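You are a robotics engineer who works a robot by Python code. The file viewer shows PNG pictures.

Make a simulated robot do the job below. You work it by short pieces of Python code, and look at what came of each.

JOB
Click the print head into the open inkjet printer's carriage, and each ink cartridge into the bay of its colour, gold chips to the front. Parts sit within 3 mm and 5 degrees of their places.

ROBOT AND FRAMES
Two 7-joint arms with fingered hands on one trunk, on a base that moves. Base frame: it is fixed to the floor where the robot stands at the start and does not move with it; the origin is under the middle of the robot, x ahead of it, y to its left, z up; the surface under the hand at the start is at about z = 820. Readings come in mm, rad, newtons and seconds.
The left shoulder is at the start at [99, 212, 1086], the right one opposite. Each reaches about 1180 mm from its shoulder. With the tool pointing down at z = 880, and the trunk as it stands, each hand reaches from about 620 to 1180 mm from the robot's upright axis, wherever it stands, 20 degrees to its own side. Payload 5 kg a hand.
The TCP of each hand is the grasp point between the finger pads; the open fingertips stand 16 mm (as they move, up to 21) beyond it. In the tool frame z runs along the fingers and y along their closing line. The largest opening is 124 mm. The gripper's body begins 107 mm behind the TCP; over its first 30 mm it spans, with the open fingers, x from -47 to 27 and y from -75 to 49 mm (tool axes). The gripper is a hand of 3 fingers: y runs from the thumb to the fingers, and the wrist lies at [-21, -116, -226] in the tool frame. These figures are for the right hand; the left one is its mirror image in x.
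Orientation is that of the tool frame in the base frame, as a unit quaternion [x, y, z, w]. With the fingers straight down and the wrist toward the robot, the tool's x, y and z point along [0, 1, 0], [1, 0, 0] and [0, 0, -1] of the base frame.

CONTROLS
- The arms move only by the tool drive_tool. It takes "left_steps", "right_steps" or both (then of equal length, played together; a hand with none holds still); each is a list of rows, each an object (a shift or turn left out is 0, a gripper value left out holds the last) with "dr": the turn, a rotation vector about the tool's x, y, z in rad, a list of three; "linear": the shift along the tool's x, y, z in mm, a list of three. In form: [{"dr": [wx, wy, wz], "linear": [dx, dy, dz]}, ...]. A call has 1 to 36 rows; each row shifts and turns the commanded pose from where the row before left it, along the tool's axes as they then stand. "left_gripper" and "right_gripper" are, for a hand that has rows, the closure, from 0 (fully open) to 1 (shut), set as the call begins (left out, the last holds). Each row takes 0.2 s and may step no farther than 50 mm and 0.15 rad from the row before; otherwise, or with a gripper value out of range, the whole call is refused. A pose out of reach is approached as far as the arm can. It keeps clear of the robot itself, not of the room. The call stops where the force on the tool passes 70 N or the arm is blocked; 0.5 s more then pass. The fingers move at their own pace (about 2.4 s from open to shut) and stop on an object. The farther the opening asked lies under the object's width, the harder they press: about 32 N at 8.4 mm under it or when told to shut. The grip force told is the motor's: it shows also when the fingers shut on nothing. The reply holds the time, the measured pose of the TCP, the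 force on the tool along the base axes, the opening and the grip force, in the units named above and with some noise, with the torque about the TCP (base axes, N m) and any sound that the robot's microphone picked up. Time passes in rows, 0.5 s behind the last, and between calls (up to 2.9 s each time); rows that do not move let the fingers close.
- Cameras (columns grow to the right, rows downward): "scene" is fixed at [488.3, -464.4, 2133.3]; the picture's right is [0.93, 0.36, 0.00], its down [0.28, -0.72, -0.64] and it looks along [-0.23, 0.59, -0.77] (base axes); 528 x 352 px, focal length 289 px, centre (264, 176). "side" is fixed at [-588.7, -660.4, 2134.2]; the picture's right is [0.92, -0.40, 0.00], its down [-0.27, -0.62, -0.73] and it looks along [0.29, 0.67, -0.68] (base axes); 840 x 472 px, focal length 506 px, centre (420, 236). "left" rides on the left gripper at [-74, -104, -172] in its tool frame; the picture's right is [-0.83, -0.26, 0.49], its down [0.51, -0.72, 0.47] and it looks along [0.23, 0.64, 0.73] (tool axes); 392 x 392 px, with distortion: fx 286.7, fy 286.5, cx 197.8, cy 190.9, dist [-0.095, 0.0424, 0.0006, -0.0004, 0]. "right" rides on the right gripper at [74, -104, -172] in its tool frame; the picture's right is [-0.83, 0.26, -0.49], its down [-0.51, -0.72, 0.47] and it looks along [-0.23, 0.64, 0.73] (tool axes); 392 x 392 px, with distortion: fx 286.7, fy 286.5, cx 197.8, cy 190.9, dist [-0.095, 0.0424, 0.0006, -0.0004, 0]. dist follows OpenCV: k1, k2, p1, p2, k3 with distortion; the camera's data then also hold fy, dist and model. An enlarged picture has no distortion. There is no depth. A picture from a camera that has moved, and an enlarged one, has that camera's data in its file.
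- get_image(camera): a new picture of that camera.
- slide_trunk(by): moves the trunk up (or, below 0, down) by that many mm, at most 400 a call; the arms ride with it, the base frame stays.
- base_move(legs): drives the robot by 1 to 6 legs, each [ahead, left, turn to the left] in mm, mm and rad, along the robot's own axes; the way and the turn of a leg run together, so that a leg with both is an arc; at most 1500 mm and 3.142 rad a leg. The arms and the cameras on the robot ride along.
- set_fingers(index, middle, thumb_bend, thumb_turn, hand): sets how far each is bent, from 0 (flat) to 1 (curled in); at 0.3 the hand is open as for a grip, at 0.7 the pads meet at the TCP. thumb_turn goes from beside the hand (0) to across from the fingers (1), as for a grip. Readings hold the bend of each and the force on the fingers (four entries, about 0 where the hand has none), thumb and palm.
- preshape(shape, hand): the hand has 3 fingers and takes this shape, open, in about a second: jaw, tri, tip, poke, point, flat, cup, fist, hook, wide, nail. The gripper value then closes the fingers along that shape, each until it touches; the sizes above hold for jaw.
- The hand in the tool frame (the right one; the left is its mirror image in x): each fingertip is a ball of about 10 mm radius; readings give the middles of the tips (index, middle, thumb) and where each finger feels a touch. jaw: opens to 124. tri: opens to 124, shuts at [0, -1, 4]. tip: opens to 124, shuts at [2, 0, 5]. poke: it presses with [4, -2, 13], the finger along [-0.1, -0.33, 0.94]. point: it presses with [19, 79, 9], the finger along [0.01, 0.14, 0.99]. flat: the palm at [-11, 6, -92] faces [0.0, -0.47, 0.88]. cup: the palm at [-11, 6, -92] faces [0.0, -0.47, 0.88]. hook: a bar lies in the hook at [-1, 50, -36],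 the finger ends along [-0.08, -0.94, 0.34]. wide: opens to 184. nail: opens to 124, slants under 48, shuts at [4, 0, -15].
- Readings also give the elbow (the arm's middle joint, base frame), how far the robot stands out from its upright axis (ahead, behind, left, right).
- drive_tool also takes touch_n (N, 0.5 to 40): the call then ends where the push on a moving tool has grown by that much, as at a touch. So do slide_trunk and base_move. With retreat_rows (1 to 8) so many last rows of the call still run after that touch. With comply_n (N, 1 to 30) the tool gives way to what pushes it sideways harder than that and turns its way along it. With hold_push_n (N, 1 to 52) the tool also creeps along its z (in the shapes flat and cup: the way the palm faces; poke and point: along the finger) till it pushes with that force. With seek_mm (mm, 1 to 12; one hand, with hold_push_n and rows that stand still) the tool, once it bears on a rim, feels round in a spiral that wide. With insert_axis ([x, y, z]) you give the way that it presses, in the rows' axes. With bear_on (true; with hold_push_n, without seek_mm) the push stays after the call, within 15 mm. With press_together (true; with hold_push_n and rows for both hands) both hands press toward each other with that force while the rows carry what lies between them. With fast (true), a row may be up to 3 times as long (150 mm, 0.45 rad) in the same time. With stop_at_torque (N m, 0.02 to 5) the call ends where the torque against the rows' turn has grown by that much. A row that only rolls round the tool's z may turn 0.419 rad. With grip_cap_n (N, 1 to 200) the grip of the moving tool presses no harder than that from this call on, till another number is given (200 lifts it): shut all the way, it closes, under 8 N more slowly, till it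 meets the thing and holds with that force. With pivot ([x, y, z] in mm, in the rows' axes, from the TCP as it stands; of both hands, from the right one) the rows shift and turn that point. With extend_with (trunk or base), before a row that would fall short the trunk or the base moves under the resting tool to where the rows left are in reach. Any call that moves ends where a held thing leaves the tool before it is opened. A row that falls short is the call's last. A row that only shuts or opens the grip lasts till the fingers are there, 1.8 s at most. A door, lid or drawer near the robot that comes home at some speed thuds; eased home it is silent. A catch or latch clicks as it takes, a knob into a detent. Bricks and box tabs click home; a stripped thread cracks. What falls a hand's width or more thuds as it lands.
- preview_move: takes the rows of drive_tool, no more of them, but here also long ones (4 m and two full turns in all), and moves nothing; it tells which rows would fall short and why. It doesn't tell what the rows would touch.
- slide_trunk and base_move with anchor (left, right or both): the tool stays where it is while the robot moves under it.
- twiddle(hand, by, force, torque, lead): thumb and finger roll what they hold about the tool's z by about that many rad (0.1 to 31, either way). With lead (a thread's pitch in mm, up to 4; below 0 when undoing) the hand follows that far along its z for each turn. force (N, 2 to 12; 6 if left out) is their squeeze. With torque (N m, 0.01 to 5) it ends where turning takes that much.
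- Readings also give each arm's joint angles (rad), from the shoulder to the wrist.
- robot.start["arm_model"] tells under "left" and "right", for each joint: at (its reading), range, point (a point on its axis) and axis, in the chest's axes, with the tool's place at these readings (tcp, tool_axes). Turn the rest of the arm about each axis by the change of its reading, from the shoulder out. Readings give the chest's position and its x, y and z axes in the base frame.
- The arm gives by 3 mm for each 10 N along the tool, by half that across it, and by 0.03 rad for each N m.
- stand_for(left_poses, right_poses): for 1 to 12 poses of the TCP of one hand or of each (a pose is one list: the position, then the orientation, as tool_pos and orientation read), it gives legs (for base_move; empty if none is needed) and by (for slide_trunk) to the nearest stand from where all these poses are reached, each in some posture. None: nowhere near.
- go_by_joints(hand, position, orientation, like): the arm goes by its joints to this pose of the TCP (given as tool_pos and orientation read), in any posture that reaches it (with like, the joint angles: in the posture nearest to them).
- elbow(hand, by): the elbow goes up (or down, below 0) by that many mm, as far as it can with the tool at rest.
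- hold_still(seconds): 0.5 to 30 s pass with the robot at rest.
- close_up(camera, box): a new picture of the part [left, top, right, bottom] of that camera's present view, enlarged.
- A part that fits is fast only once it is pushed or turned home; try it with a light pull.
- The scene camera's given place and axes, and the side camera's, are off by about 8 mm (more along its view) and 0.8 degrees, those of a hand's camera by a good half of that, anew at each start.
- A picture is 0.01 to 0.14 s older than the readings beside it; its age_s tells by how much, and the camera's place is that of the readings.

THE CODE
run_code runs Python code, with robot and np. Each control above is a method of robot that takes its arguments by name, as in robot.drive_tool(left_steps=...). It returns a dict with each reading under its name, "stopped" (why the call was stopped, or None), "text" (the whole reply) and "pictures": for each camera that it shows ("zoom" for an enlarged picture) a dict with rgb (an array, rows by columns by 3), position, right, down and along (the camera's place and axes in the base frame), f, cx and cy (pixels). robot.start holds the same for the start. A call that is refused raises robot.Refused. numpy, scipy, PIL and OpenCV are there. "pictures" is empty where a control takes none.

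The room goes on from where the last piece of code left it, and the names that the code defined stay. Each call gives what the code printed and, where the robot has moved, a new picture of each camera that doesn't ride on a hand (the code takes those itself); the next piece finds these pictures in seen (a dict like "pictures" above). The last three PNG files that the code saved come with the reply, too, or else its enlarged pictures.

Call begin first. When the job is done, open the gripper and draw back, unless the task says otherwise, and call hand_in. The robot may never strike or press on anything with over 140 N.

Request:
begin()

```text
The code runs in /workdir/runs/start0.
clock: 0.0
left_tool_pos: [643.3, 261.3, 1095.9]
left_orientation: [0.707, 0.707, 0.0, 0.0]
left_ft_force: [-0.2, -0.3, -0.2]
left_wrist_torque: [-0.03, 0.0, -0.04]
left_finger_gap: 123.9
left_grip_force: 0.0
left_shape: jaw
left_bend: [0.3, 0.3, 0.3, 0.97]
left_finger forces: [0.0, 0.1, 0.1, 0.0, 0.1, 0.0]
left_fingertips: [[-8.3, 70.8, 3.7], [16.0, 70.6, 4.4], [-0.5, -72.2, 2.1]]
left_joint angles: [1.862, 0.892, -0.52, 2.171, 1.182, -2.011, 0.88]
left_elbow: [404.1, 572.7, 1011.5]
right_tool_pos: [638.1, -272.5, 1122.4]
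right_orientation: [0.707, 0.707, -0.001, 0.001]
right_ft_force: [-0.1, 0.4, 0.0]
right_wrist_torque: [-0.03, -0.03, -0.01]
right_finger_gap: 123.6
right_grip_force: 0.1
right_shape: jaw
right_bend: [0.3, 0.3, 0.3, 0.97]
right_finger forces: [0.0, 0.0, 0.0, 0.0, 0.0, 0.0]
right_fingertips: [[9.1, 70.7, 3.7], [-15.8, 71.5, 4.7], [0.4, -72.0, 2.3]]
right_joint angles: [1.977, 0.963, -0.611, 2.143, -1.873, 1.958, -2.251]
right_elbow: [389.5, -592.0, 1049.8]
trunk travel left (down, up): [-275.0, 288.0]
robot x, y, heading: [-1.1, -1.9, -0.0]
stands out: [739.0, 297.0, 669.0, 689.0]
chest position: [81.5, -0.2, 1098.7]
chest axes: [[0.8074, 0.0, -0.59], [0.0, 1.0, 0.0], [0.59, 0.0, 0.8074]]
at 0 s; pictures: scene, side
```

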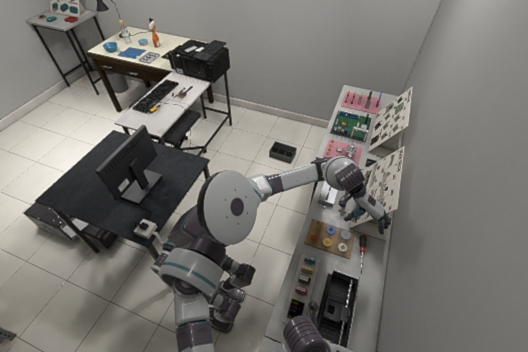

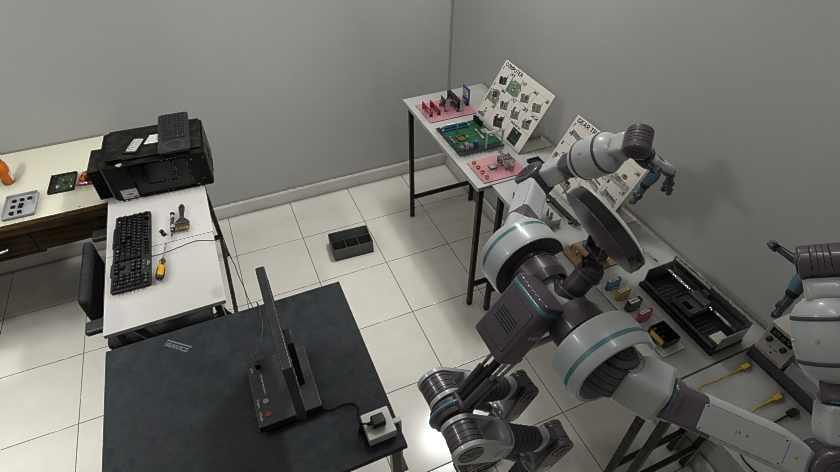

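```python
from PIL import Image
import cv2
def save(p,name,scale=1):
    im=Image.fromarray(p['rgb'])
    if scale!=1: im=im.resize((int(im.width*scale),int(im.height*scale)),Image.LANCZOS)
    im.save(name)
r=robot.close_up(camera='scene',box=[270,240,390,352])
z1=r['pictures']['zoom']; save(z1,'z1.png'); print(z1['rgb'].shape,{k:v for k,v in z1.items() if k!='rgb'})
r=robot.close_up(camera='side',box=[590,240,770,370])
z2=r['pictures']['zoom']; save(z2,'z2.png'); print(z2['rgb'].shape)
L=robot.get_image(camera='left')['pictures']['left']; R=robot.get_image(camera='right')['pictures']['right']
Image.fromarray(np.hstack([L['rgb'],R['rgb']])).resize((1568,784),Image.LANCZOS).save('lr.png')
print({k:v for k,v in R.items() if k!='rgb'})
print(robot.start.keys())
print(robot.start['arm_model'])
```

```text
(352, 528, 3) {'position': array([ 488.3, -464.4, 2133.3]), 'right': array([0.9343, 0.3566, 0.    ]), 'down': array([ 0.275 , -0.7204, -0.6367]), 'along': array([-0.2271,  0.5948, -0.7711]), 'f': 908.7, 'cx': 56.6, 'cy': -201.1, 'age_s': 0.053}
(472, 840, 3)
{'position': array([ 534.4, -199.3, 1294.6]), 'right': array([ 0.2615, -0.83  ,  0.4926]), 'down': array([-0.7213, -0.5072, -0.4717]), 'along': array([ 0.6414, -0.232 , -0.7313]), 'f': 286.7, 'cx': 197.8, 'cy': 190.9, 'fy': 286.5, 'dist': array([-0.095 ,  0.0424,  0.0006, -0.0004,  0.    ]), 'model': 'radial', 'age_s': 0.047}
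dict_keys(['stopped', 'text', 'clock', 'left_tool_pos', 'left_orientation', 'left_ft_force', 'left_wrist_torque', 'left_finger_gap', 'left_grip_force', 'left_shape', 'left_bend', 'left_finger forces', 'left_fingertips', 'left_joint angles', 'left_elbow', 'right_tool_pos', 'right_orientation', 'right_ft_force', 'right_wrist_torque', 'right_finger_gap', 'right_grip_force', 'right_shape', 'right_bend', 'right_finger forces', 'right_fingertips', 'right_joint angles', 'right_elbow', 'trunk travel left (down, up)', 'robot x, y, heading', 'stands out', 'chest position', 'chest axes', 'pictures', 'arm_model'])
{'left': {'at': [1.86227, 0.89099, -0.52098, 2.17102, 1.18106, -2.0101, 0.87965], 'range': [[-1.15192, 2.96706], [-0.40143, 2.56563], [-2.56563, 2.56563], [0.03491, 2.51327], [-2.86234, 2.86234], [-2.00713, 2.00713], [-3.00197, 3.00197]], 'point': [[20.0, 127.9, 0.0], [20.0, 211.7, 0.0], [106.4, 323.3, 25.9], [312.4, 572.6, 120.2], [298.8, 490.7, 240.1], [226.8, 281.3, 442.9], [279.4, 281.3, 427.0]], 'axis': [[0.0, -1.0, 0.0], [-0.2874, 0.0, 0.9578], [-0.6021, -0.7777, -0.1807], [0.7891, -0.5452, -0.2828], [0.2398, 0.6974, -0.6754], [-0.2232, -0.6374, -0.7375], [-0.9571, -0.0001, 0.2897]], 'slides': [False, False, False, False, False, False, False], 'tcp': [453.3, 260.0, 329.2], 'tool_axes': [[-0.0001, 1.0, 0.0], [0.8074, 0.0, 0.59], [0.59, 0.0001, -0.8074]]}, 'right': {'at': [1.97781, 0.96307, -0.61017, 2.14361, -1.87256, 1.95896, -2.25078], 'range': [[-1.15192, 2.96706], [-0.40143, 2.56563], [-2.56563, 2.56563], [0.03491, 2.51327], [-2.86234, 2.86234], [-2.00713, 2.00713], [-3.00197, 3.00197]], 'point': [[20.0, -128.0, 0.0], [20.0, -211.7, 0.0], [95.3, -329.6, 32.4], [274.7, -592.7, 141.8], [265.3, -509.4, 261.1], [207.1, -293.2, 461.2], [259.7, -293.2, 445.3]], 'axis':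 [[0.0, -1.0, 0.0], [0.3958, 0.0, -0.9183], [0.5244, -0.8209, 0.226], [-0.8446, -0.468, 0.26], [-0.1937, 0.7199, 0.6665], [-0.2254, 0.6285, -0.7444], [0.9571, 0.0, -0.2897]], 'slides': [False, False, False, False, False, False, False], 'tcp': [433.6, -271.9, 347.5], 'tool_axes': [[-0.0001, 1.0, -0.0002], [0.8074, 0.0002, 0.59], [0.59, -0.0001, -0.8074]]}}
at 0 s; pictures: z1.png, z2.png, lr.png
```

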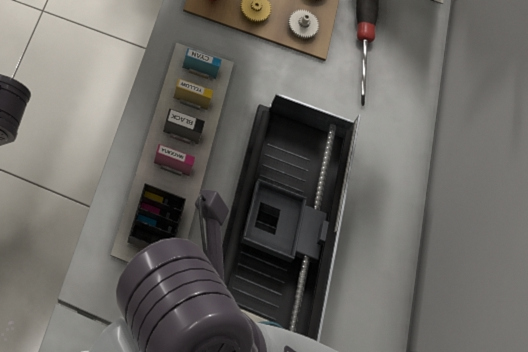

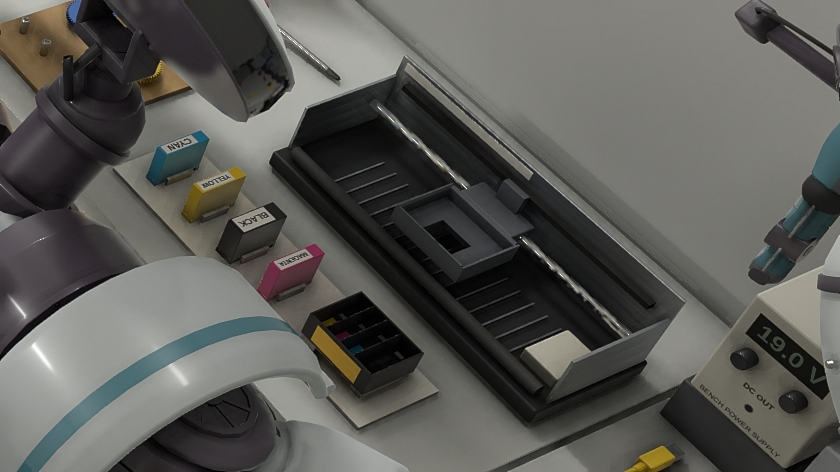

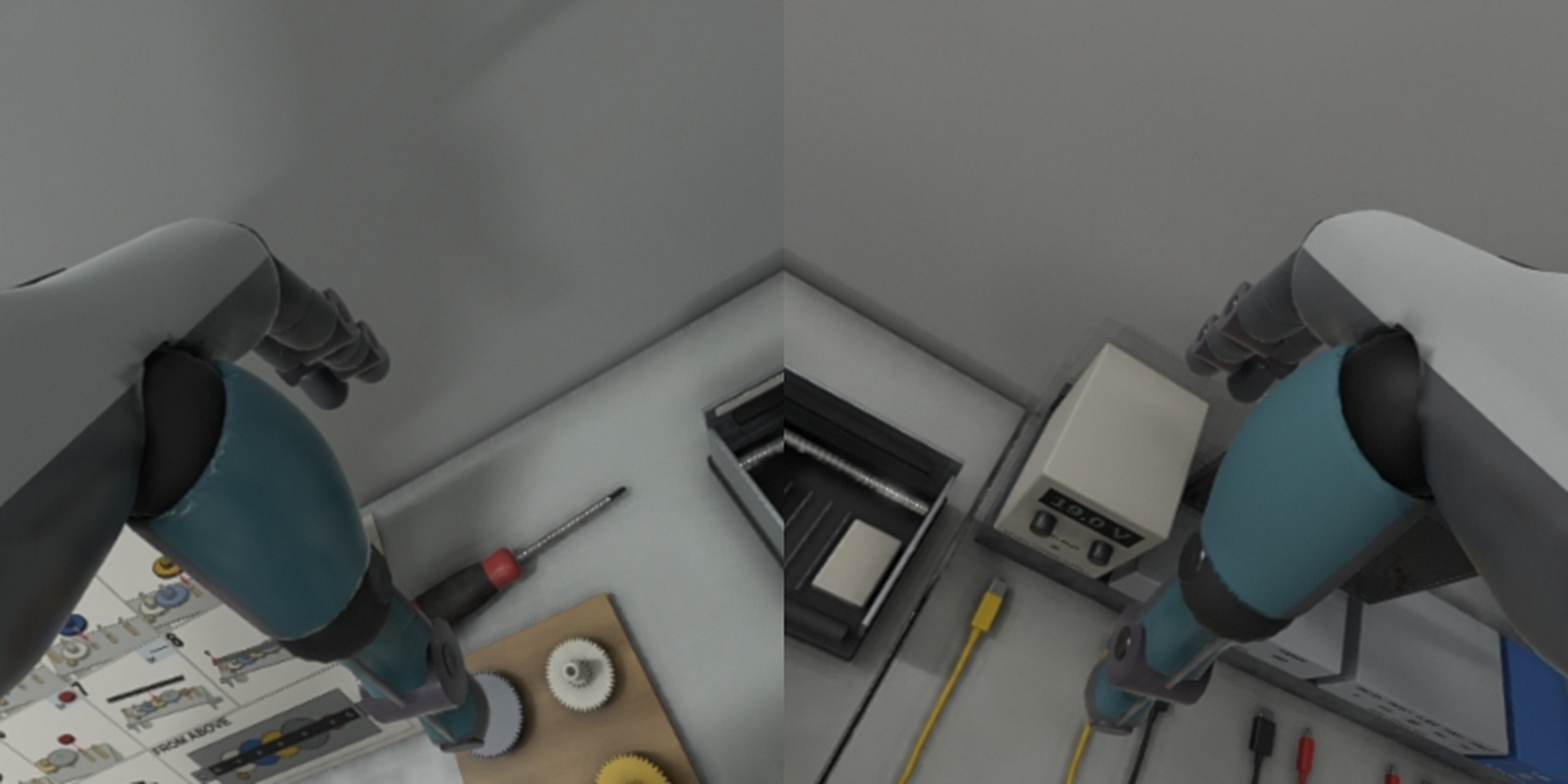

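```python
from scipy.spatial.transform import Rotation as Rot
def ray(p,u,v):
    if p.get('dist') is not None and 'dist' in p:
        K=np.array([[p['f'],0,p['cx']],[0,p.get('fy',p['f']),p['cy']],[0,0,1]])
        x,y=cv2.undistortPoints(np.array([[[u,v]]],float),K,np.array(p['dist']))[0,0]
    else:
        x=(u-p['cx'])/p['f']; y=(v-p['cy'])/p.get('fy',p['f'])
    d=np.array(p['along'])+x*np.array(p['right'])+y*np.array(p['down'])
    return np.array(p['position'],float),d/np.linalg.norm(d)
def onz(p,u,v,z):
    o,d=ray(p,u,v); return o+d*(z-o[2])/d[2]
def proj(p,X):
    X=np.array(X,float)-p['position']
    c=np.array([X@p['right'],X@p['down'],X@p['along']])
    x,y=c[0]/c[2],c[1]/c[2]
    if 'dist' in p and p['dist'] is not None:
        k1,k2,p1,p2,k3=p['dist']; r2=x*x+y*y; s=1+k1*r2+k2*r2*r2+k3*r2**3
        x,y=x*s+2*p1*x*y+p2*(r2+2*x*x), y*s+p1*(r2+2*y*y)+2*p2*x*y
    return np.array([p['f']*x+p['cx'],p.get('fy',p['f'])*y+p['cy']])
def tri(obs):
    A=np.zeros((3,3));b=np.zeros(3);rs=[]
    for p,u,v in obs:
        o,d=ray(p,u,v);M=np.eye(3)-np.outer(d,d);A+=M;b+=M@o;rs.append((M,o))
    X=np.linalg.solve(A,b)
    return X,[float(np.linalg.norm(M@(X-o))) for M,o in rs]
np.set_printoptions(precision=1,suppress=True)
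for n,a,b in [('cyan',(204,57),(179,144)),('yel',(196,90),(216,180)),('blk',(185,119),(254,218)),('mag',(176,156),(293,259)),('head',(160,205),(365,330)),('carr',(270,215),(450,232))]:
    print(n,tri([(z1,*a),(z2,*b)]))
r=robot.close_up(camera='side',box=[610,290,700,360]); z3=r['pictures']['zoom']; save(z3,'z3.png',1.5)
r=robot.close_up(camera='side',box=[655,265,735,320]); z4=r['pictures']['zoom']; save(z4,'z4.png',1.5)
r=robot.close_up(camera='scene',box=[280,255,350,325]); z5=r['pictures']['zoom']; save(z5,'z5.png',2)
```

```text
cyan (array([491.1, 150.4, 835.9]), [3.861280609011107, 3.861280609011134])
yel (array([493.1,  98.6, 836. ]), [5.441236900441877, 5.441236900442123])
blk (array([490. ,  47.2, 841.6]), [3.4822930478256326, 3.4822930478255456])
mag (array([492.1,  -4.5, 838.7]), [5.199909428410039, 5.19990942840991])
head (array([491.3, -84.3, 844.1]), [2.563346740152198, 2.563346740152087])
carr (array([630.2, -41.3, 853.6]), [3.070446061296478, 3.0704460612965345])
at 0 s; pictures: z3.png, z4.png, z5.png
```

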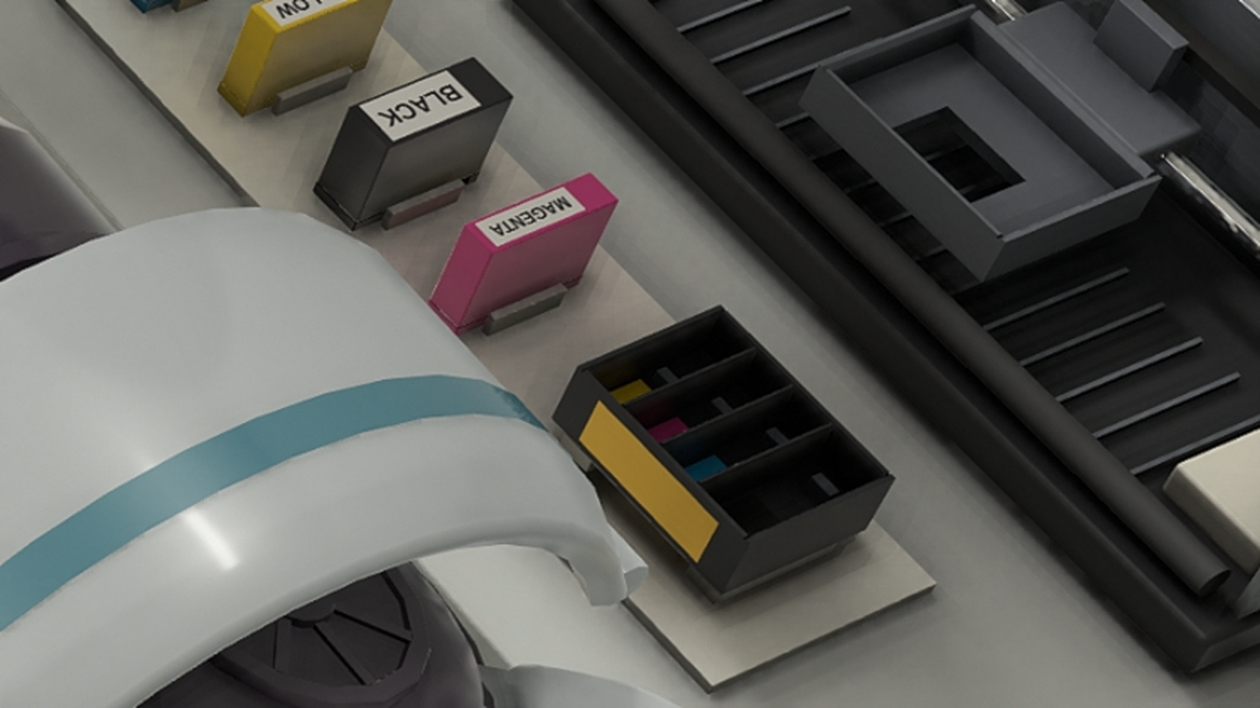

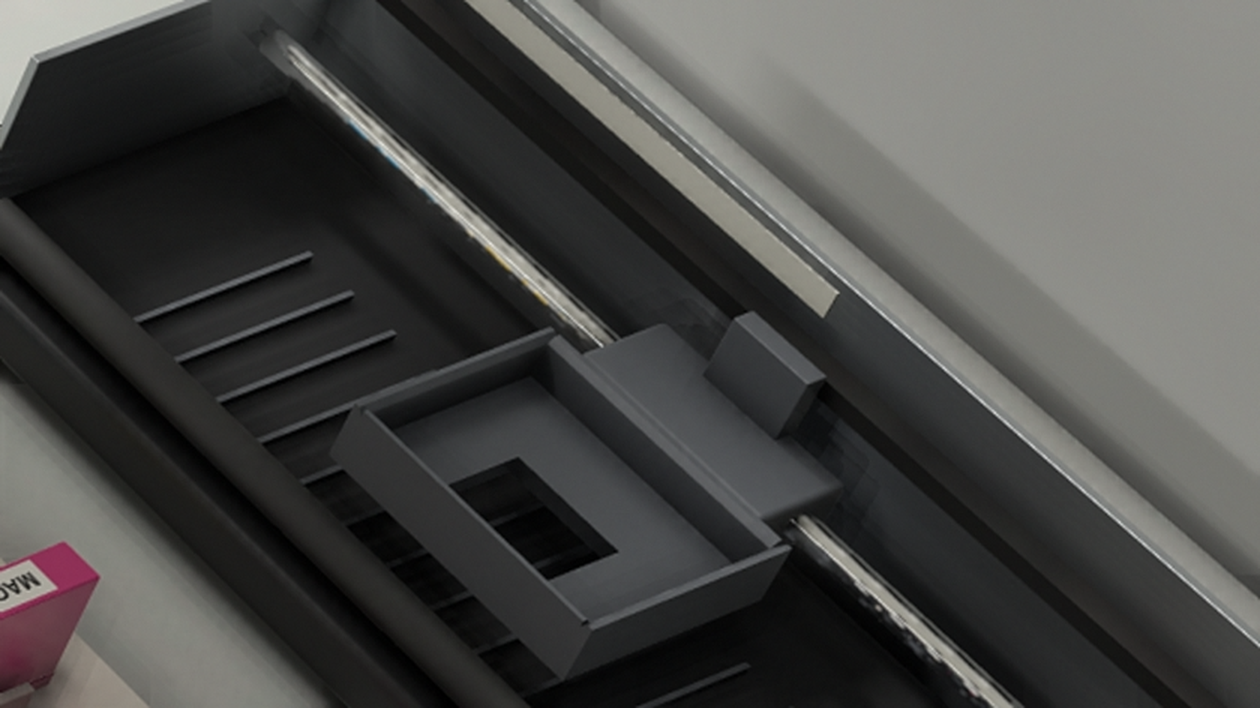

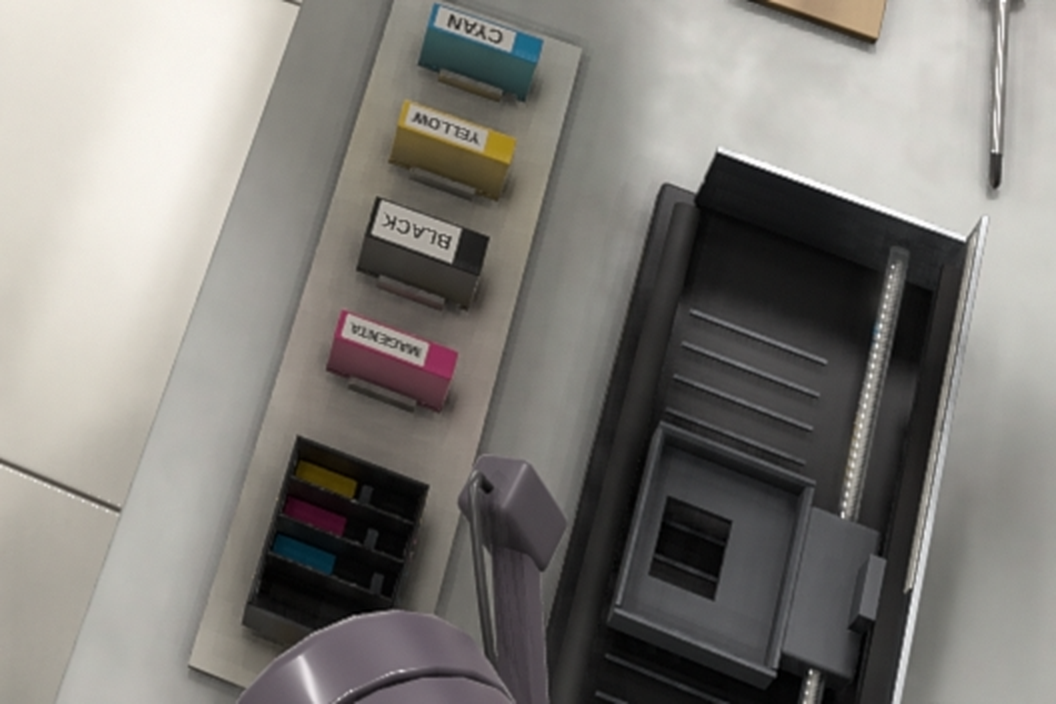

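```python
S=robot.start['pictures']
print('black table corner A',tri([(S['scene'],209,158),(S['side'],340,282)]))
print('black table corner B',tri([(S['scene'],160,256),(S['side'],406,443)]))
for uv in [(558,440),(575,455),(440,380),(520,375)]: print(uv,onz(S['side'],*uv,0))
q=[0.7071,0.7071,0,0]
poses=[[491,-84,835]+q,[491,150,835]+q,[630,-41,850]+q,[491,150,950]+q,[491,-84,950]+q,[630,-41,950]+q]
print(robot.stand_for(right_poses=poses))
print(robot.stand_for(left_poses=poses))
```

```text
black table corner A (array([-352.3,  672.5,  672.8]), [3.8678157198261567, 3.8678157198260132])
black table corner B (array([-335.1,    5.9,  550.2]), [23.624067596791306, 23.624067596791292])
(558, 440) [356.6  22.9   0. ]
(575, 455) [384.9 -60.1   0. ]
(440, 380) [ 11.7 489.9   0. ]
(520, 375) [374.6 362.4   0. ]
{'stopped': None, 'text': 'legs: [[0.0, 0.0, -0.262]]\nby: 0.0', 'legs': [[0.0, 0.0, -0.262]], 'by': 0.0, 'pictures': {}}
{'stopped': None, 'text': 'legs: [[0.0, 0.0, 0.262]]\nby: 100.0', 'legs': [[0.0, 0.0, 0.262]], 'by': 100.0, 'pictures': {}}
at 0 s; pictures: scene, side
```

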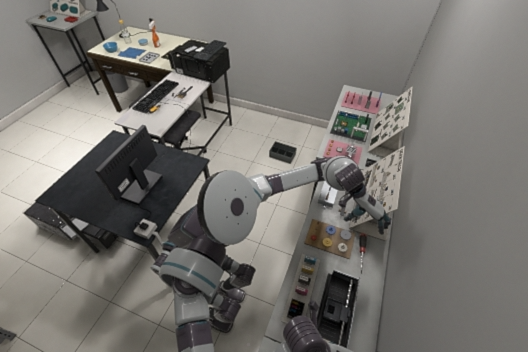

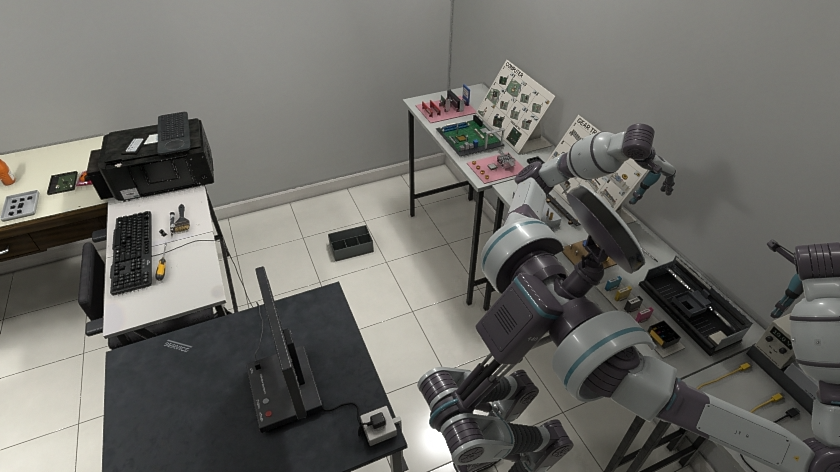

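```python
from scipy.optimize import least_squares
AM=robot.start['arm_model']
def fk(side,q,chest_p,chest_R):
    m=AM[side]; Rm=np.eye(3); t=np.zeros(3); pts=[]
    for i in range(7):
        a=np.array(m['axis'][i]); a/=np.linalg.norm(a); p=np.array(m['point'][i])
        pts.append(Rm@p+t)
        Ri=Rot.from_rotvec(a*(q[i]-m['at'][i])).as_matrix()
        t=t+Rm@(p-Ri@p); Rm=Rm@Ri
    P=Rm@np.array(m['tcp'])+t; T=Rm@np.array(m['tool_axes']).T
    return chest_p+chest_R@P, chest_R@T, [chest_p+chest_R@x for x in pts]
st=robot.start
cp=np.array(st['chest position']); cR=np.array(st['chest axes']).T
print(fk('right',st['right_joint angles'],cp,cR))
R0=np.array([[0,1,0],[1,0,0],[0,0,-1]],float).T
def ik(side,P,R,cp,cR,q0=None,w=0.02):
    m=AM[side]; rg=np.array(m['range']); q0=np.clip(m['at'] if q0 is None else q0,rg[:,0]+.01,rg[:,1]-.01)
    def f(q):
        p,T,_=fk(side,q,cp,cR)
        return np.r_[(p-P)/100,Rot.from_matrix(T@R.T).as_rotvec()*3,w*((q-rg.mean(1))/(rg[:,1]-rg[:,0])*2)**3]
    s=least_squares(f,q0,bounds=(rg[:,0],rg[:,1]))
    p,T,pts=fk(side,s.x,cp,cR)
    return s.x,np.linalg.norm(p-P),np.min(np.minimum(s.x-rg[:,0],rg[:,1]-s.x)),pts[3]
np.set_printoptions(precision=2,suppress=True)
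for dy in [0,-150,-300]:
  print('dy',dy)
  for P in poses:
    print(P[:3],ik('right',np.array(P[:3]),R0,cp+[0,dy,0],cR))
def rows_to(p0,Ra,p1,Rb,step=45,rstep=0.13,n=None):
    rv=Rot.from_matrix(Ra.T@Rb).as_rotvec()
    if n is None: n=int(max(1,np.ceil(np.linalg.norm(np.array(p1)-p0)/step),np.ceil(np.linalg.norm(rv)/rstep)))
    d=(np.array(p1,float)-p0)/n; rows=[]; Rc=Ra.copy()
    for i in range(n):
        rows.append({'dr':(rv/n).tolist(),'linear':(Rc.T@d).tolist()})
        Rc=Rc@Rot.from_rotvec(rv/n).as_matrix()
    return rows
p0=np.array(st['right_tool_pos']);Ra=Rot.from_quat(st['right_orientation']).as_matrix()
rows=[];pp=p0
for P in [[630,-41,950],[491,-84,950],[491,-84,835],[491,-84,950],[491,150,950],[491,150,835]]:
    rows+=rows_to(pp,Ra,P,R0,n=1);pp=np.array(P,float);Ra=R0
print(robot.preview_move(right_steps=rows)['text'])
```

```text
(array([ 637. , -272. , 1122.8]), array([[-0.,  1., -0.],
       [ 1.,  0.,  0.],
       [ 0., -0., -1.]]), [array([  97.6, -128.2, 1086.9]), array([  97.6, -211.9, 1086.9]), array([ 177.6, -329.8, 1068.6]), array([ 387. , -592.9, 1050.9]), array([ 450. , -509.6, 1152.6]), array([ 521.4, -293.4, 1348.3]), array([ 554.5, -293.4, 1304.4])])
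dy 0
[491, -84, 835] (array([ 2.09,  0.79, -1.51,  2.51, -2.19,  1.73, -1.48]), np.float64(35.500474404460235), np.float64(4.440892098500626e-16), array([ 458.68, -525.36, 1047.69]))
[491, 150, 835] (array([ 2.46,  0.15, -1.82,  2.31, -2.06,  1.61, -0.94]), np.float64(0.010881393551622496), np.float64(0.20712824589726742), array([ 562.  , -247.27, 1202.07]))
[630, -41, 850] (array([ 2.27,  0.73, -1.67,  2.3 , -2.22,  1.51, -1.53]), np.float64(0.010828335779683616), np.float64(0.21357274889746902), array([ 478.59, -502.76, 1107.49]))
[491, 150, 950] (array([ 2.59,  0.2 , -1.63,  2.29, -1.83,  1.65, -1.06]), np.float64(0.009599005015432257), np.float64(0.22708140626535522), array([ 539.11, -273.21, 1264.36]))
[491, -84, 950] (array([ 2.36,  0.8 , -1.41,  2.51, -1.86,  1.74, -1.48]), np.float64(25.837148953174598), np.float64(4.440892098500626e-16), array([ 451.63, -529.68, 1148.99]))
[630, -41, 950] (array([ 2.4 ,  0.73, -1.55,  2.28, -2.01,  1.57, -1.59]), np.float64(0.009442316601197182), np.float64(0.2350090721772009), array([ 471.69, -503.07, 1160.77]))
dy -150
[491, -84, 835] (array([ 2.44,  0.35, -1.84,  2.45, -2.12,  1.62, -1.  ]), np.float64(0.020056201961627405), np.float64(0.05837981244378243), array([ 548.1 , -493.11, 1186.97]))
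[491, 150, 835] (array([ 2.44, -0.15, -1.77,  1.98, -1.99,  1.61, -0.97]), np.float64(0.006705078881251681), np.float64(0.2507825096027062), array([ 553.71, -255.31, 1190.78]))
[630, -41, 850] (array([ 2.37,  0.36, -1.76,  2.12, -2.14,  1.52, -1.32]), np.float64(0.0051886388252874935), np.float64(0.3927762208936092), array([ 552.88, -496.08, 1156.94]))
[491, 150, 950] (array([ 2.59, -0.11, -1.62,  1.97, -1.81,  1.65, -1.07]), np.float64(0.006186732198108892), np.float64(0.2939502215405007), array([ 534.48, -274.92, 1265.1 ]))
[491, -84, 950] (array([ 2.57,  0.4 , -1.62,  2.43, -1.86,  1.67, -1.12]), np.float64(0.017600361383941044), np.float64(0.08067441182644064), array([ 522.45, -517.01, 1246.98]))
[630, -41, 950] (array([ 2.48,  0.37, -1.64,  2.1 , -1.97,  1.57, -1.4 ]), np.float64(0.004605010785376225), np.float64(0.412339673705012), array([ 539.35, -503.33, 1209.54]))
dy -300
[491, -84, 835] (array([ 2.46,  0.01, -1.8 ,  2.17, -2.02,  1.61, -0.94]), np.float64(0.006394784307764548), np.float64(0.34032547056350104), array([ 562.38, -481.16, 1201.87]))
[491, 150, 835] (array([ 2.12, -0.4 , -1.58,  1.59, -2.26,  1.84, -1.25]), np.float64(1.561059987164462), np.float64(1.7008616737257398e-13), array([ 522.4 , -291.92, 1050.4 ]))
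[630, -41, 850] (array([ 2.39,  0.03, -1.76,  1.85, -2.07,  1.51, -1.27]), np.float64(0.0031508532213788943), np.float64(0.4328328931993629), array([ 569.76, -491.66, 1169.62]))
[491, 150, 950] (array([ 2.57, -0.4 , -1.61,  1.56, -1.83,  1.64, -1.18]), np.float64(0.01703269379128328), np.float64(0.0018849360453372377), array([ 496.36, -292.74, 1239.01]))
[491, -84, 950] (array([ 2.59,  0.06, -1.63,  2.15, -1.82,  1.65, -1.05]), np.float64(0.005775259977524633), np.float64(0.35800633953273264), array([ 541.55, -505.23, 1268.68]))
[630, -41, 950] (array([ 2.5 ,  0.05, -1.65,  1.83, -1.93,  1.56, -1.35]), np.float64(0.003382603820426963), np.float64(0.4421537486161409), array([ 556.52, -500.39, 1226.33]))
right hand would fall short: row 2, 3, 4, 5 (row 2: joint 4 at its end (1 is at the shoulder); short by 48.0 mm and 0.0 rad; another posture of the arm reaches the last pose; with extend_with the robot looks for a place from which the rows are in reach)
right fingertips at the last pose, as now bent (base frame): [[562.0, 160.0, 833.0], [563.0, 135.0, 832.0], [419.0, 151.0, 835.0]]
at 0 s; pictures: scene, side
```

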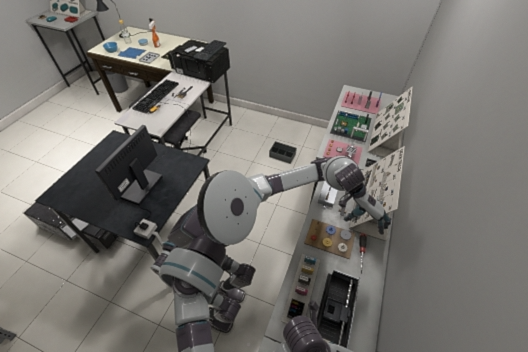

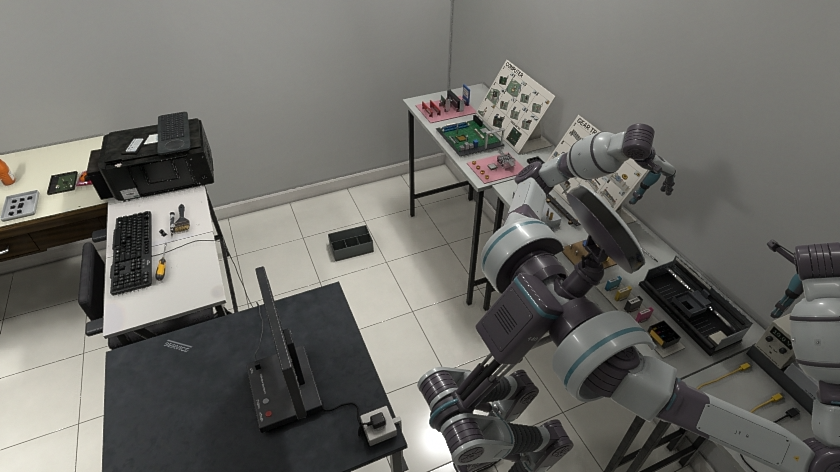

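```python
r=robot.slide_trunk(by=200)
print(r['text'])
cp=np.array(r['chest position']); cR=np.array(r['chest axes']).T
for dy in [0,-100]:
  print('dy',dy)
  for P in poses:
    a=ik('right',np.array(P[:3]),R0,cp+[0,dy,0],cR); print(P[:3],a[0],round(a[1],1),round(a[2],2),a[3])
```

```text
clock: 3.0
left_tool_pos: [645.0, 258.3, 1293.8]
left_orientation: [0.707, 0.707, -0.001, -0.001]
left_ft_force: [-0.1, 0.5, -0.1]
left_wrist_torque: [-0.02, 0.02, -0.01]
left_finger_gap: 123.9
left_grip_force: 0.0
left_shape: jaw
left_bend: [0.3, 0.3, 0.3, 0.97]
left_finger forces: [0.0, 0.0, 0.0, 0.0, 0.1, 0.1]
left_fingertips: [[-8.3, 70.8, 3.7], [16.0, 70.6, 4.4], [-0.5, -72.2, 2.1]]
left_joint angles: [1.646, 0.834, -0.531, 2.077, 1.112, -2.005, 0.81]
left_elbow: [387.9, 556.9, 1200.1]
right_tool_pos: [639.7, -272.0, 1321.8]
right_orientation: [0.706, 0.708, -0.002, -0.001]
right_ft_force: [0.4, 0.3, 0.3]
right_wrist_torque: [-0.03, 0.01, 0.02]
right_finger_gap: 123.6
right_grip_force: 0.0
right_shape: jaw
right_bend: [0.3, 0.3, 0.3, 0.97]
right_finger forces: [0.0, 0.1, 0.0, 0.1, 0.0, 0.1]
right_fingertips: [[9.1, 70.7, 3.7], [-15.8, 71.5, 4.7], [0.4, -72.0, 2.3]]
right_joint angles: [1.862, 0.981, -0.775, 2.051, -1.871, 1.859, -2.279]
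right_elbow: [349.0, -595.3, 1271.2]
trunk travel left (down, up): [-475.0, 88.0]
robot x, y, heading: [-1.0, -1.9, -0.0]
stands out: [740.0, 260.0, 651.0, 691.0]
chest position: [42.7, -0.1, 1288.4]
chest axes: [[0.9181, 0.0, -0.3963], [0.0, 1.0, 0.0], [0.3963, 0.0, 0.9181]]
dy 0
[491, -84, 835] [ 1.63  0.82 -1.86  2.41 -2.78  1.5  -1.39] 0.0 0.08 [ 388.23 -538.49 1152.51]
[491, 150, 835] [ 1.96  0.12 -2.09  2.12 -2.44  1.51 -0.92] 0.0 0.39 [ 539.32 -235.73 1251.65]
[630, -41, 850] [ 1.77  0.68 -1.82  2.1  -2.58  1.33 -1.49] 0.0 0.29 [ 445.68 -484.36 1191.49]
[491, 150, 950] [ 2.17  0.14 -1.98  2.22 -2.21  1.51 -0.94] 0.0 0.29 [ 533.73 -243.53 1356.05]
[491, -84, 950] [ 1.87  0.83 -1.79  2.51 -2.48  1.56 -1.39] 4.7 0.0 [ 406.97 -541.18 1235.76]
[630, -41, 950] [ 1.95  0.7  -1.79  2.18 -2.39  1.39 -1.52] 0.0 0.33 [ 449.65 -492.37 1260.11]
dy -100
[491, -84, 835] [ 1.87  0.48 -2.07  2.32 -2.63  1.53 -1.09] 0.0 0.2 [ 496.06 -502.89 1214.14]
[491, 150, 835] [ 1.92 -0.07 -2.02  1.93 -2.36  1.53 -0.96] 0.0 0.33 [ 534.16 -245.21 1237.18]
[630, -41, 850] [ 1.88  0.43 -1.93  2.01 -2.49  1.36 -1.32] 0.0 0.37 [ 506.67 -479.96 1223.1 ]
[491, 150, 950] [ 2.14 -0.06 -1.92  2.02 -2.14  1.52 -0.96] 0.0 0.34 [ 532.11 -248.91 1346.03]
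[491, -84, 950] [ 2.09  0.49 -1.98  2.43 -2.37  1.54 -1.09] 0.0 0.09 [ 497.77 -507.09 1316.31]
[630, -41, 950] [ 2.04  0.45 -1.87  2.08 -2.32  1.4  -1.36] 0.0 0.43 [ 506.7  -488.79 1295.23]
at 3 s; pictures: scene, side
```

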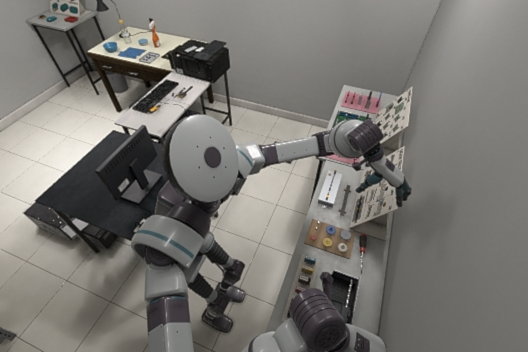

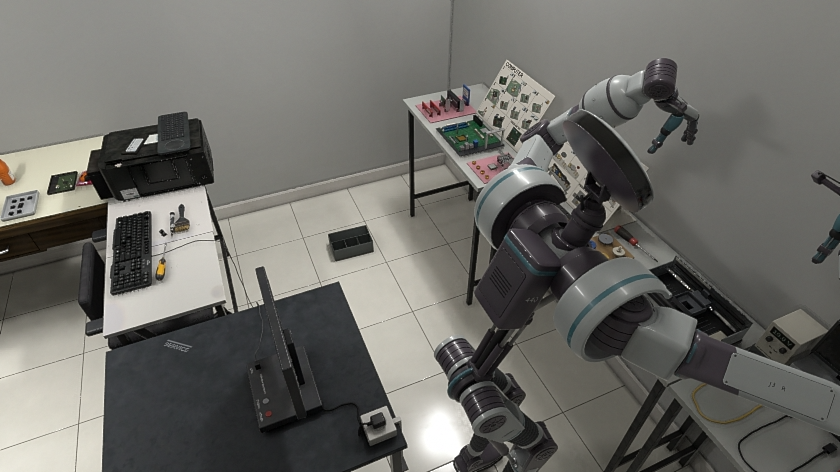

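```python
r=robot.base_move(legs=[[0,-150,0]])
print(r['stopped'],r['robot x, y, heading'],r['right_tool_pos'],r['left_tool_pos'],r['stands out'])
last=r
def pose(r,side='right'):
    return np.array(r[side+'_tool_pos'],float),Rot.from_quat(r[side+'_orientation']).as_matrix()
def brief(r,side='right'):
    p,R=pose(r,side)
    print('t',r['clock'],'stop',r['stopped'],'pos',p,'rot(deg vs R0)',np.degrees(Rot.from_matrix(R@R0.T).as_rotvec()),'F',r[side+'_ft_force'],'T',r[side+'_wrist_torque'],'gap',r[side+'_finger_gap'],'grip',r[side+'_grip_force'])
    for l in r['text'].split('\n'):
        if ':' not in l or not (l.startswith('left_') or l.startswith('right_') or l.split(':')[0] in ('clock','trunk travel left (down, up)','robot x, y, heading','stands out','chest position','chest axes')): print('   >>',l)
def goto(P,R=None,side='right',step=45,rstep=0.13,show=True,**kw):
    global last
    p0,Ra=pose(last,side)
    if R is None: R=Ra
    rows=rows_to(p0,Ra,P,R,step,rstep)
    for i in range(0,len(rows),36):
        last=robot.drive_tool(**{side+'_steps':rows[i:i+36]},**kw)
        if last['stopped']: break
    if show: brief(last,side)
    return last
def img(cam='right'):
    return robot.get_image(camera=cam)['pictures'][cam]
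def zoom(cam,box):
    return robot.close_up(camera=cam,box=[int(round(b)) for b in box])['pictures']['zoom']
def zoom_at(cam,X,w=100,base=None):
    b=base or img(cam); u,v=proj(b,X); H,W=b['rgb'].shape[:2]
    u=np.clip(u,w/2,W-w/2); v=np.clip(v,w/2,H-w/2)
    return zoom(cam,[u-w/2,v-w/2,u+w/2,v+w/2])
goto([600,-250,1100],R0)
goto([520,-120,1000],R0)
print(last['right_joint angles'],last['right_elbow'],last['chest position'])
a=img(); save(a,'a.png',2.5)
```

```text
None [1.0, -148.8, 0.0] [638.5, -422.9, 1322.4] [644.5, 108.3, 1296.0] [739.0, 260.0, 650.0, 691.0]
t 7.3 stop None pos [ 600.3 -247.6 1099.6] rot(deg vs R0) [-0.24 -0.08  0.  ] F [-0.2, 1.0, -0.1] T [0.03, 0.01, 0.0] gap 123.6 grip 0.0
   >> right joints allow a turn about the tool's z of: [5.236, -0.873]
t 8.8 stop None pos [ 518.9 -120.8  998.6] rot(deg vs R0) [-0.24 -0.08  0.  ] F [1.1, 0.8, -0.7] T [0.0, -0.01, -0.02] gap 123.7 grip 0.1
   >> right joints allow a turn about the tool's z of: [4.712, -1.222]
[1.798, 0.543, -1.56, 2.381, -2.372, 1.773, -1.395] [480.9, -578.3, 1205.5] [42.8, -148.2, 1290.2]
at 9 s; pictures: scene, side, a.png
```

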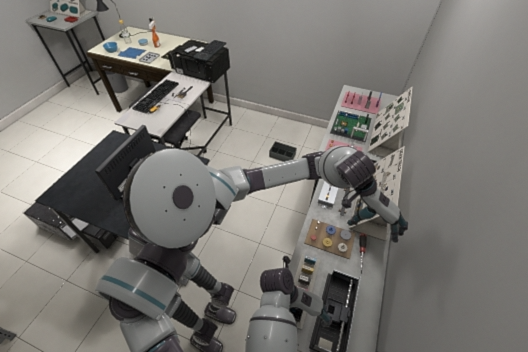

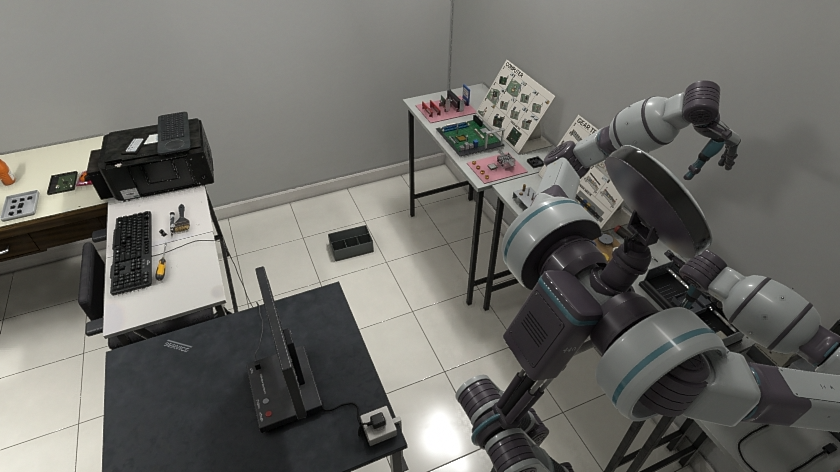

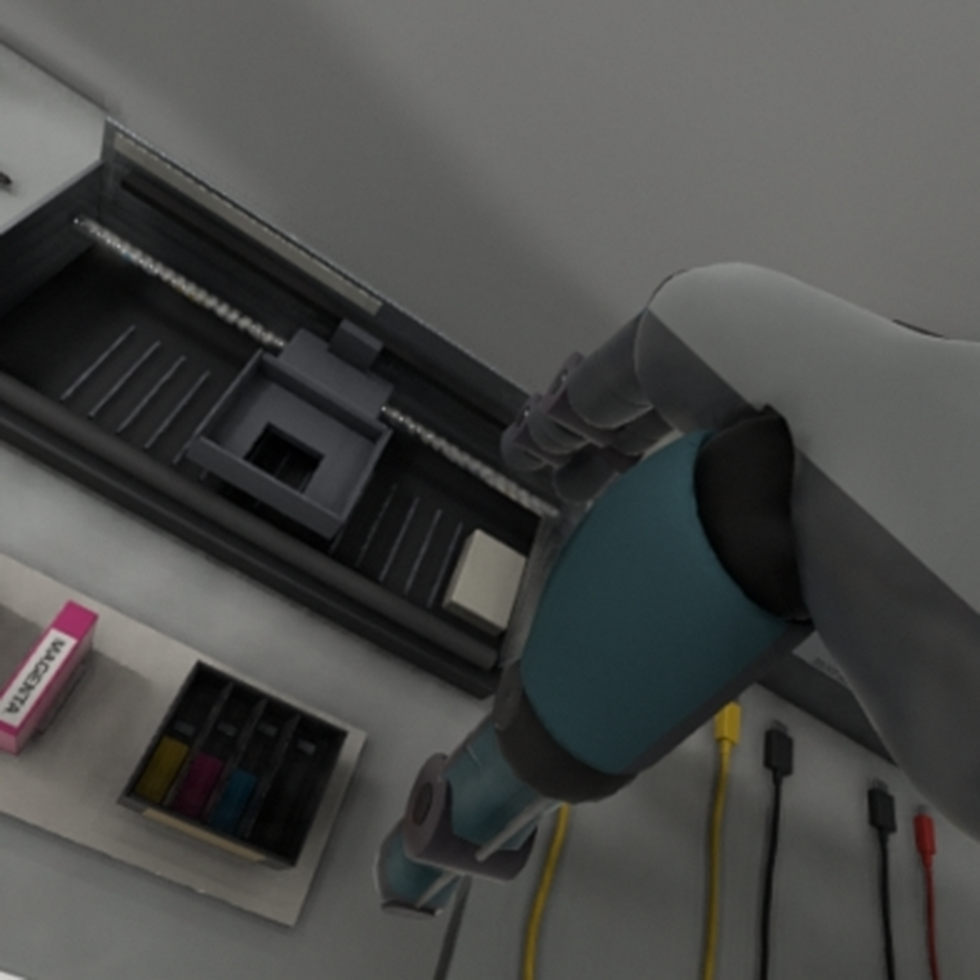

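```python
V={}
def grab(name,X,w=110,cam='right',base=None):
    b=base or img(cam)
    u,v=proj(b,X); H,W=b['rgb'].shape[:2]
    u=np.clip(u,w/2,W-w/2); v=np.clip(v,w/2,H-w/2)
    r=robot.close_up(camera=cam,box=[int(round(x)) for x in [u-w/2,v-w/2,u+w/2,v+w/2]])
    z=r['pictures']['zoom']; z['cam']=cam
    if cam in('left','right'):
        z['tool']=pose(r,cam) if cam+'_tool_pos' in r else pose(last,cam)
    if 'right_tool_pos' in r: z['rtool']=pose(r,'right')
    V[name]=z; return z
def gam(rgb,g=0.6):
    return (255*(rgb/255.)**g).astype(np.uint8)
def show(names,fn,scale=2,g=0.6,cols=2):
    ims=[cv2.resize(gam((V[n] if isinstance(n,str) else n)['rgb'],g),None,fx=scale,fy=scale,interpolation=cv2.INTER_CUBIC) for n in names]
    while len(ims)%cols and len(ims)>cols: ims.append(np.zeros_like(ims[0]))
    Image.fromarray(np.vstack([np.hstack(ims[i:i+cols]) for i in range(0,len(ims),cols)])).save(fn)
Cc=onz(a,290/2.5,440/2.5,845); Hc=onz(a,235/2.5,770/2.5,830); print(Cc,Hc)
z=grab('c1',Cc,100,base=a); grab('h1',Hc,110,base=a)
print({k:v for k,v in z.items() if k!='rgb'},z['rgb'].shape)
r=robot.close_up(camera='right',box=[0,0,100,100]); print(r.keys())
show(['c1','h1'],'a.png')
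```

```text
[646.37 -35.99 845.  ] [489.08 -90.64 830.  ]
{'position': array([ 414.7,  -47.3, 1169.8]), 'right': array([ 0.26, -0.83,  0.5 ]), 'down': array([-0.72, -0.51, -0.47]), 'along': array([ 0.64, -0.24, -0.73]), 'f': 1091.5, 'cx': 513.2, 'cy': 254.4, 'age_s': 0.026, 'cam': 'right', 'tool': (array([ 518.9, -120.8,  998.6]), array([[ 0.,  1.,  0.],
       [ 1.,  0., -0.],
       [-0.,  0., -1.]]))} (392, 392, 3)
dict_keys(['stopped', 'text', '3.59 times; it has an f, cx and cy of its own', 'pictures'])
at 9 s; pictures: a.png
```

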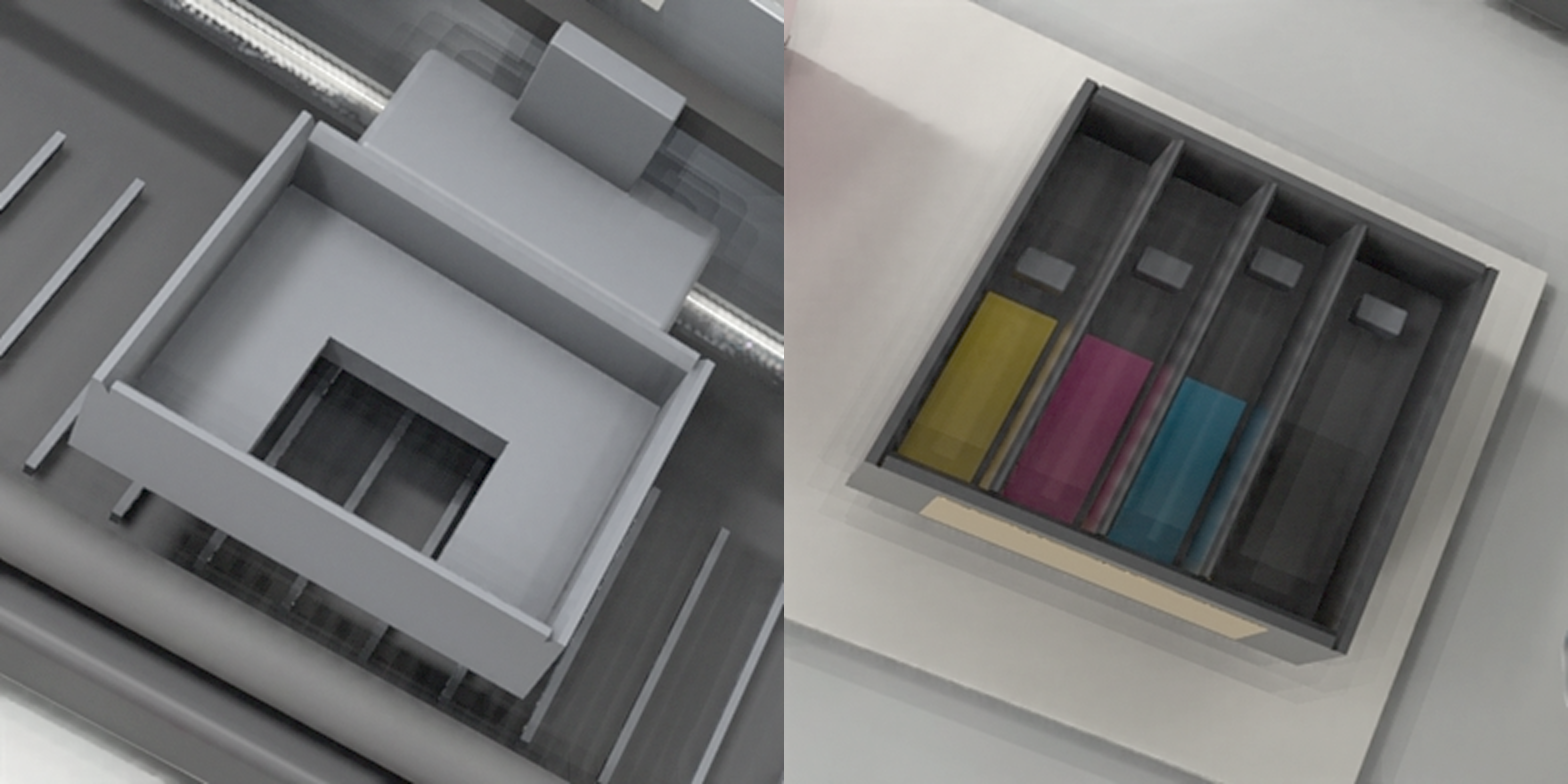

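```python
CAM={}
for s,p_ in (('right',R),('left',L)):
    tp,tR=pose(robot.start,s)
    CAM[s]=(tR.T@(p_['position']-tp), tR.T@np.array([p_['right'],p_['down'],p_['along']]).T)
print(CAM)
def RR(yaw=0,pitch=0,roll=0):
    return Rot.from_euler('xyz',[roll,pitch,yaw],degrees=True).as_matrix()@R0
def view_pose(X,Rt,d,pix=(110,220),side='right'):
    c,Rc=CAM[side]; v=np.array([(pix[0]-197.8)/286.7,(pix[1]-190.9)/286.5,1]); v/=np.linalg.norm(v)
    return np.array(X)-Rt@(c+Rc@v*d)
def check(P,Rt,side='right'):
    cp=np.array(last['chest position']); cR=np.array(last['chest axes']).T
    a=ik(side,np.array(P,float),Rt,cp,cR,last[side+'_joint angles'])
    tips=[P+Rt@np.array(t) for t in last[side+'_fingertips']]
    print('P',np.round(P),'q',a[0],'err %.1f margin %.2f'%(a[1],a[2]),'elbow',np.round(a[3]),'tips',np.round(tips).tolist())
mid=np.array([565,-60,835.])
cands=[(mid,RR(0,0),330,(100,240)),(mid,RR(35,0),330,(100,240)),(mid,RR(-35,0),330,(100,240)),(mid,RR(0,25),330,(100,240)),(mid,RR(70,15),330,(100,240)),(mid,RR(0,-15),330,(100,240)),([491,70,825],RR(0,-10),320,(100,240))]
for c in cands: check(view_pose(*c),c[1])
```

```text
{'right': (array([  72.71, -103.7 , -172.41]), array([[-0.83, -0.51, -0.23],
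       [ 0.26, -0.72,  0.64],
       [-0.49,  0.47,  0.73]])), 'left': (array([ -74.9, -103.9, -170.7]), array([[-0.83,  0.51,  0.23],
       [-0.26, -0.72,  0.64],
       [ 0.49,  0.47,  0.73]]))}
P [ 537. -123.  965.] q [ 2.09  0.5  -1.92  2.33 -2.33  1.5  -1.2 ] err 0.0 margin 0.18 elbow [ 495. -562. 1318.] tips [[607.0, -113.0, 961.0], [608.0, -138.0, 960.0], [465.0, -122.0, 963.0]]
P [ 578. -128.  965.] q [ 1.84  0.72 -1.66  2.24 -2.31  1.13 -2.08] err 0.0 margin 0.28 elbow [ 440. -649. 1229.] tips [[630.0, -80.0, 961.0], [645.0, -99.0, 960.0], [518.0, -169.0, 963.0]]
P [506. -95. 965.] q [ 2.3   0.16 -2.07  2.23 -1.89  1.6  -0.46] err 0.0 margin 0.28 elbow [ 519. -407. 1416.] tips [[569.0, -128.0, 961.0], [555.0, -149.0, 960.0], [447.0, -53.0, 963.0]]
P [ 594. -123.  965.] q [ 2.02  0.53 -1.76  1.97 -1.81  1.38 -1.66] err 0.0 margin 0.54 elbow [ 492. -570. 1294.] tips [[657.0, -113.0, 931.0], [657.0, -138.0, 930.0], [528.0, -122.0, 993.0]]
P [626. -76. 968.] q [ 1.95  0.49 -1.68  1.84 -1.68  1.08 -2.99] err 0.0 margin 0.01 elbow [ 500. -554. 1268.] tips [[640.0, -9.0, 946.0], [664.0, -17.0, 945.0], [601.0, -141.0, 984.0]]
P [ 504. -123.  953.] q [ 2.2   0.31 -2.19  2.46 -2.6   1.66 -0.82] err 0.0 margin 0.05 elbow [ 519. -479. 1364.] tips [[573.0, -113.0, 968.0], [574.0, -138.0, 967.0], [435.0, -122.0, 932.0]]
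P [446.   7. 940.] q [ 2.22 -0.05 -2.09  2.31 -2.31  1.65 -0.66] err 0.0 margin 0.21 elbow [ 528. -305. 1379.] tips [[516.0, 16.0, 948.0], [517.0, -9.0, 947.0], [375.0, 8.0, 925.0]]
at 9 s; pictures: none, as the robot has not moved
```

```python
np.set_printoptions(precision=3,suppress=True)
ref=None
for i in range(6):
    last=robot.hold_still(seconds=0.5)
    z=zoom('right',[60,120,160,220])
    g=cv2.cvtColor(z['rgb'],cv2.COLOR_RGB2GRAY).astype(np.float32)
    if ref is None: ref=g
    sh=cv2.phaseCorrelate(ref,g)[0]
    tp,tR=pose(last)
    print(last['clock'],tp,last['right_orientation'],last['robot x, y, heading'],z['position'],proj(z,Cc),np.round(sh,2),tR.T@(z['position']-tp))
np.set_printoptions(precision=2,suppress=True)
```

```text
9.3 [ 519.7 -121.2  999.8] [0.707, 0.707, 0.001, -0.001] [1.0, -148.8, 0.0] [ 414.8  -48.2 1171.7] [225.946 226.047] [0. 0.] [  73.486 -104.9   -171.693]
9.8 [ 519.8 -121.6  999.8] [0.707, 0.707, 0.001, -0.001] [1.0, -148.8, 0.0] [ 414.9  -48.7 1171.7] [224.884 225.496] [-0.58  0.03] [  73.386 -104.9   -171.693]
10.3 [ 519.8 -121.7  999.8] [0.707, 0.707, 0.001, -0.001] [1.0, -148.8, 0.0] [ 415.9  -49.5 1172.6] [221.847 228.615] [-0.63 -0.04] [  72.689 -103.9   -172.595]
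10.8 [ 519.8 -121.7  999.8] [0.707, 0.707, 0.001, -0.001] [1.0, -148.8, 0.0] [ 415.9  -49.5 1172.6] [221.865 228.618] [-0.63 -0.01] [  72.689 -103.9   -172.595]
11.3 [ 519.8 -121.7  999.8] [0.707, 0.707, 0.001, -0.001] [1.0, -148.8, 0.0] [ 415.9  -49.5 1172.6] [221.865 228.683] [-0.59  0.02] [  72.689 -103.9   -172.595]
11.8 [ 519.8 -121.7  999.8] [0.707, 0.707, 0.001, -0.001] [1.0, -148.8, 0.0] [ 415.9  -49.5 1172.6] [221.839 228.679] [-0.59  0.05] [  72.689 -103.9   -172.595]
at 12 s; pictures: scene, side, 031_zoom.png, 033_zoom.png, 035_zoom.png
```

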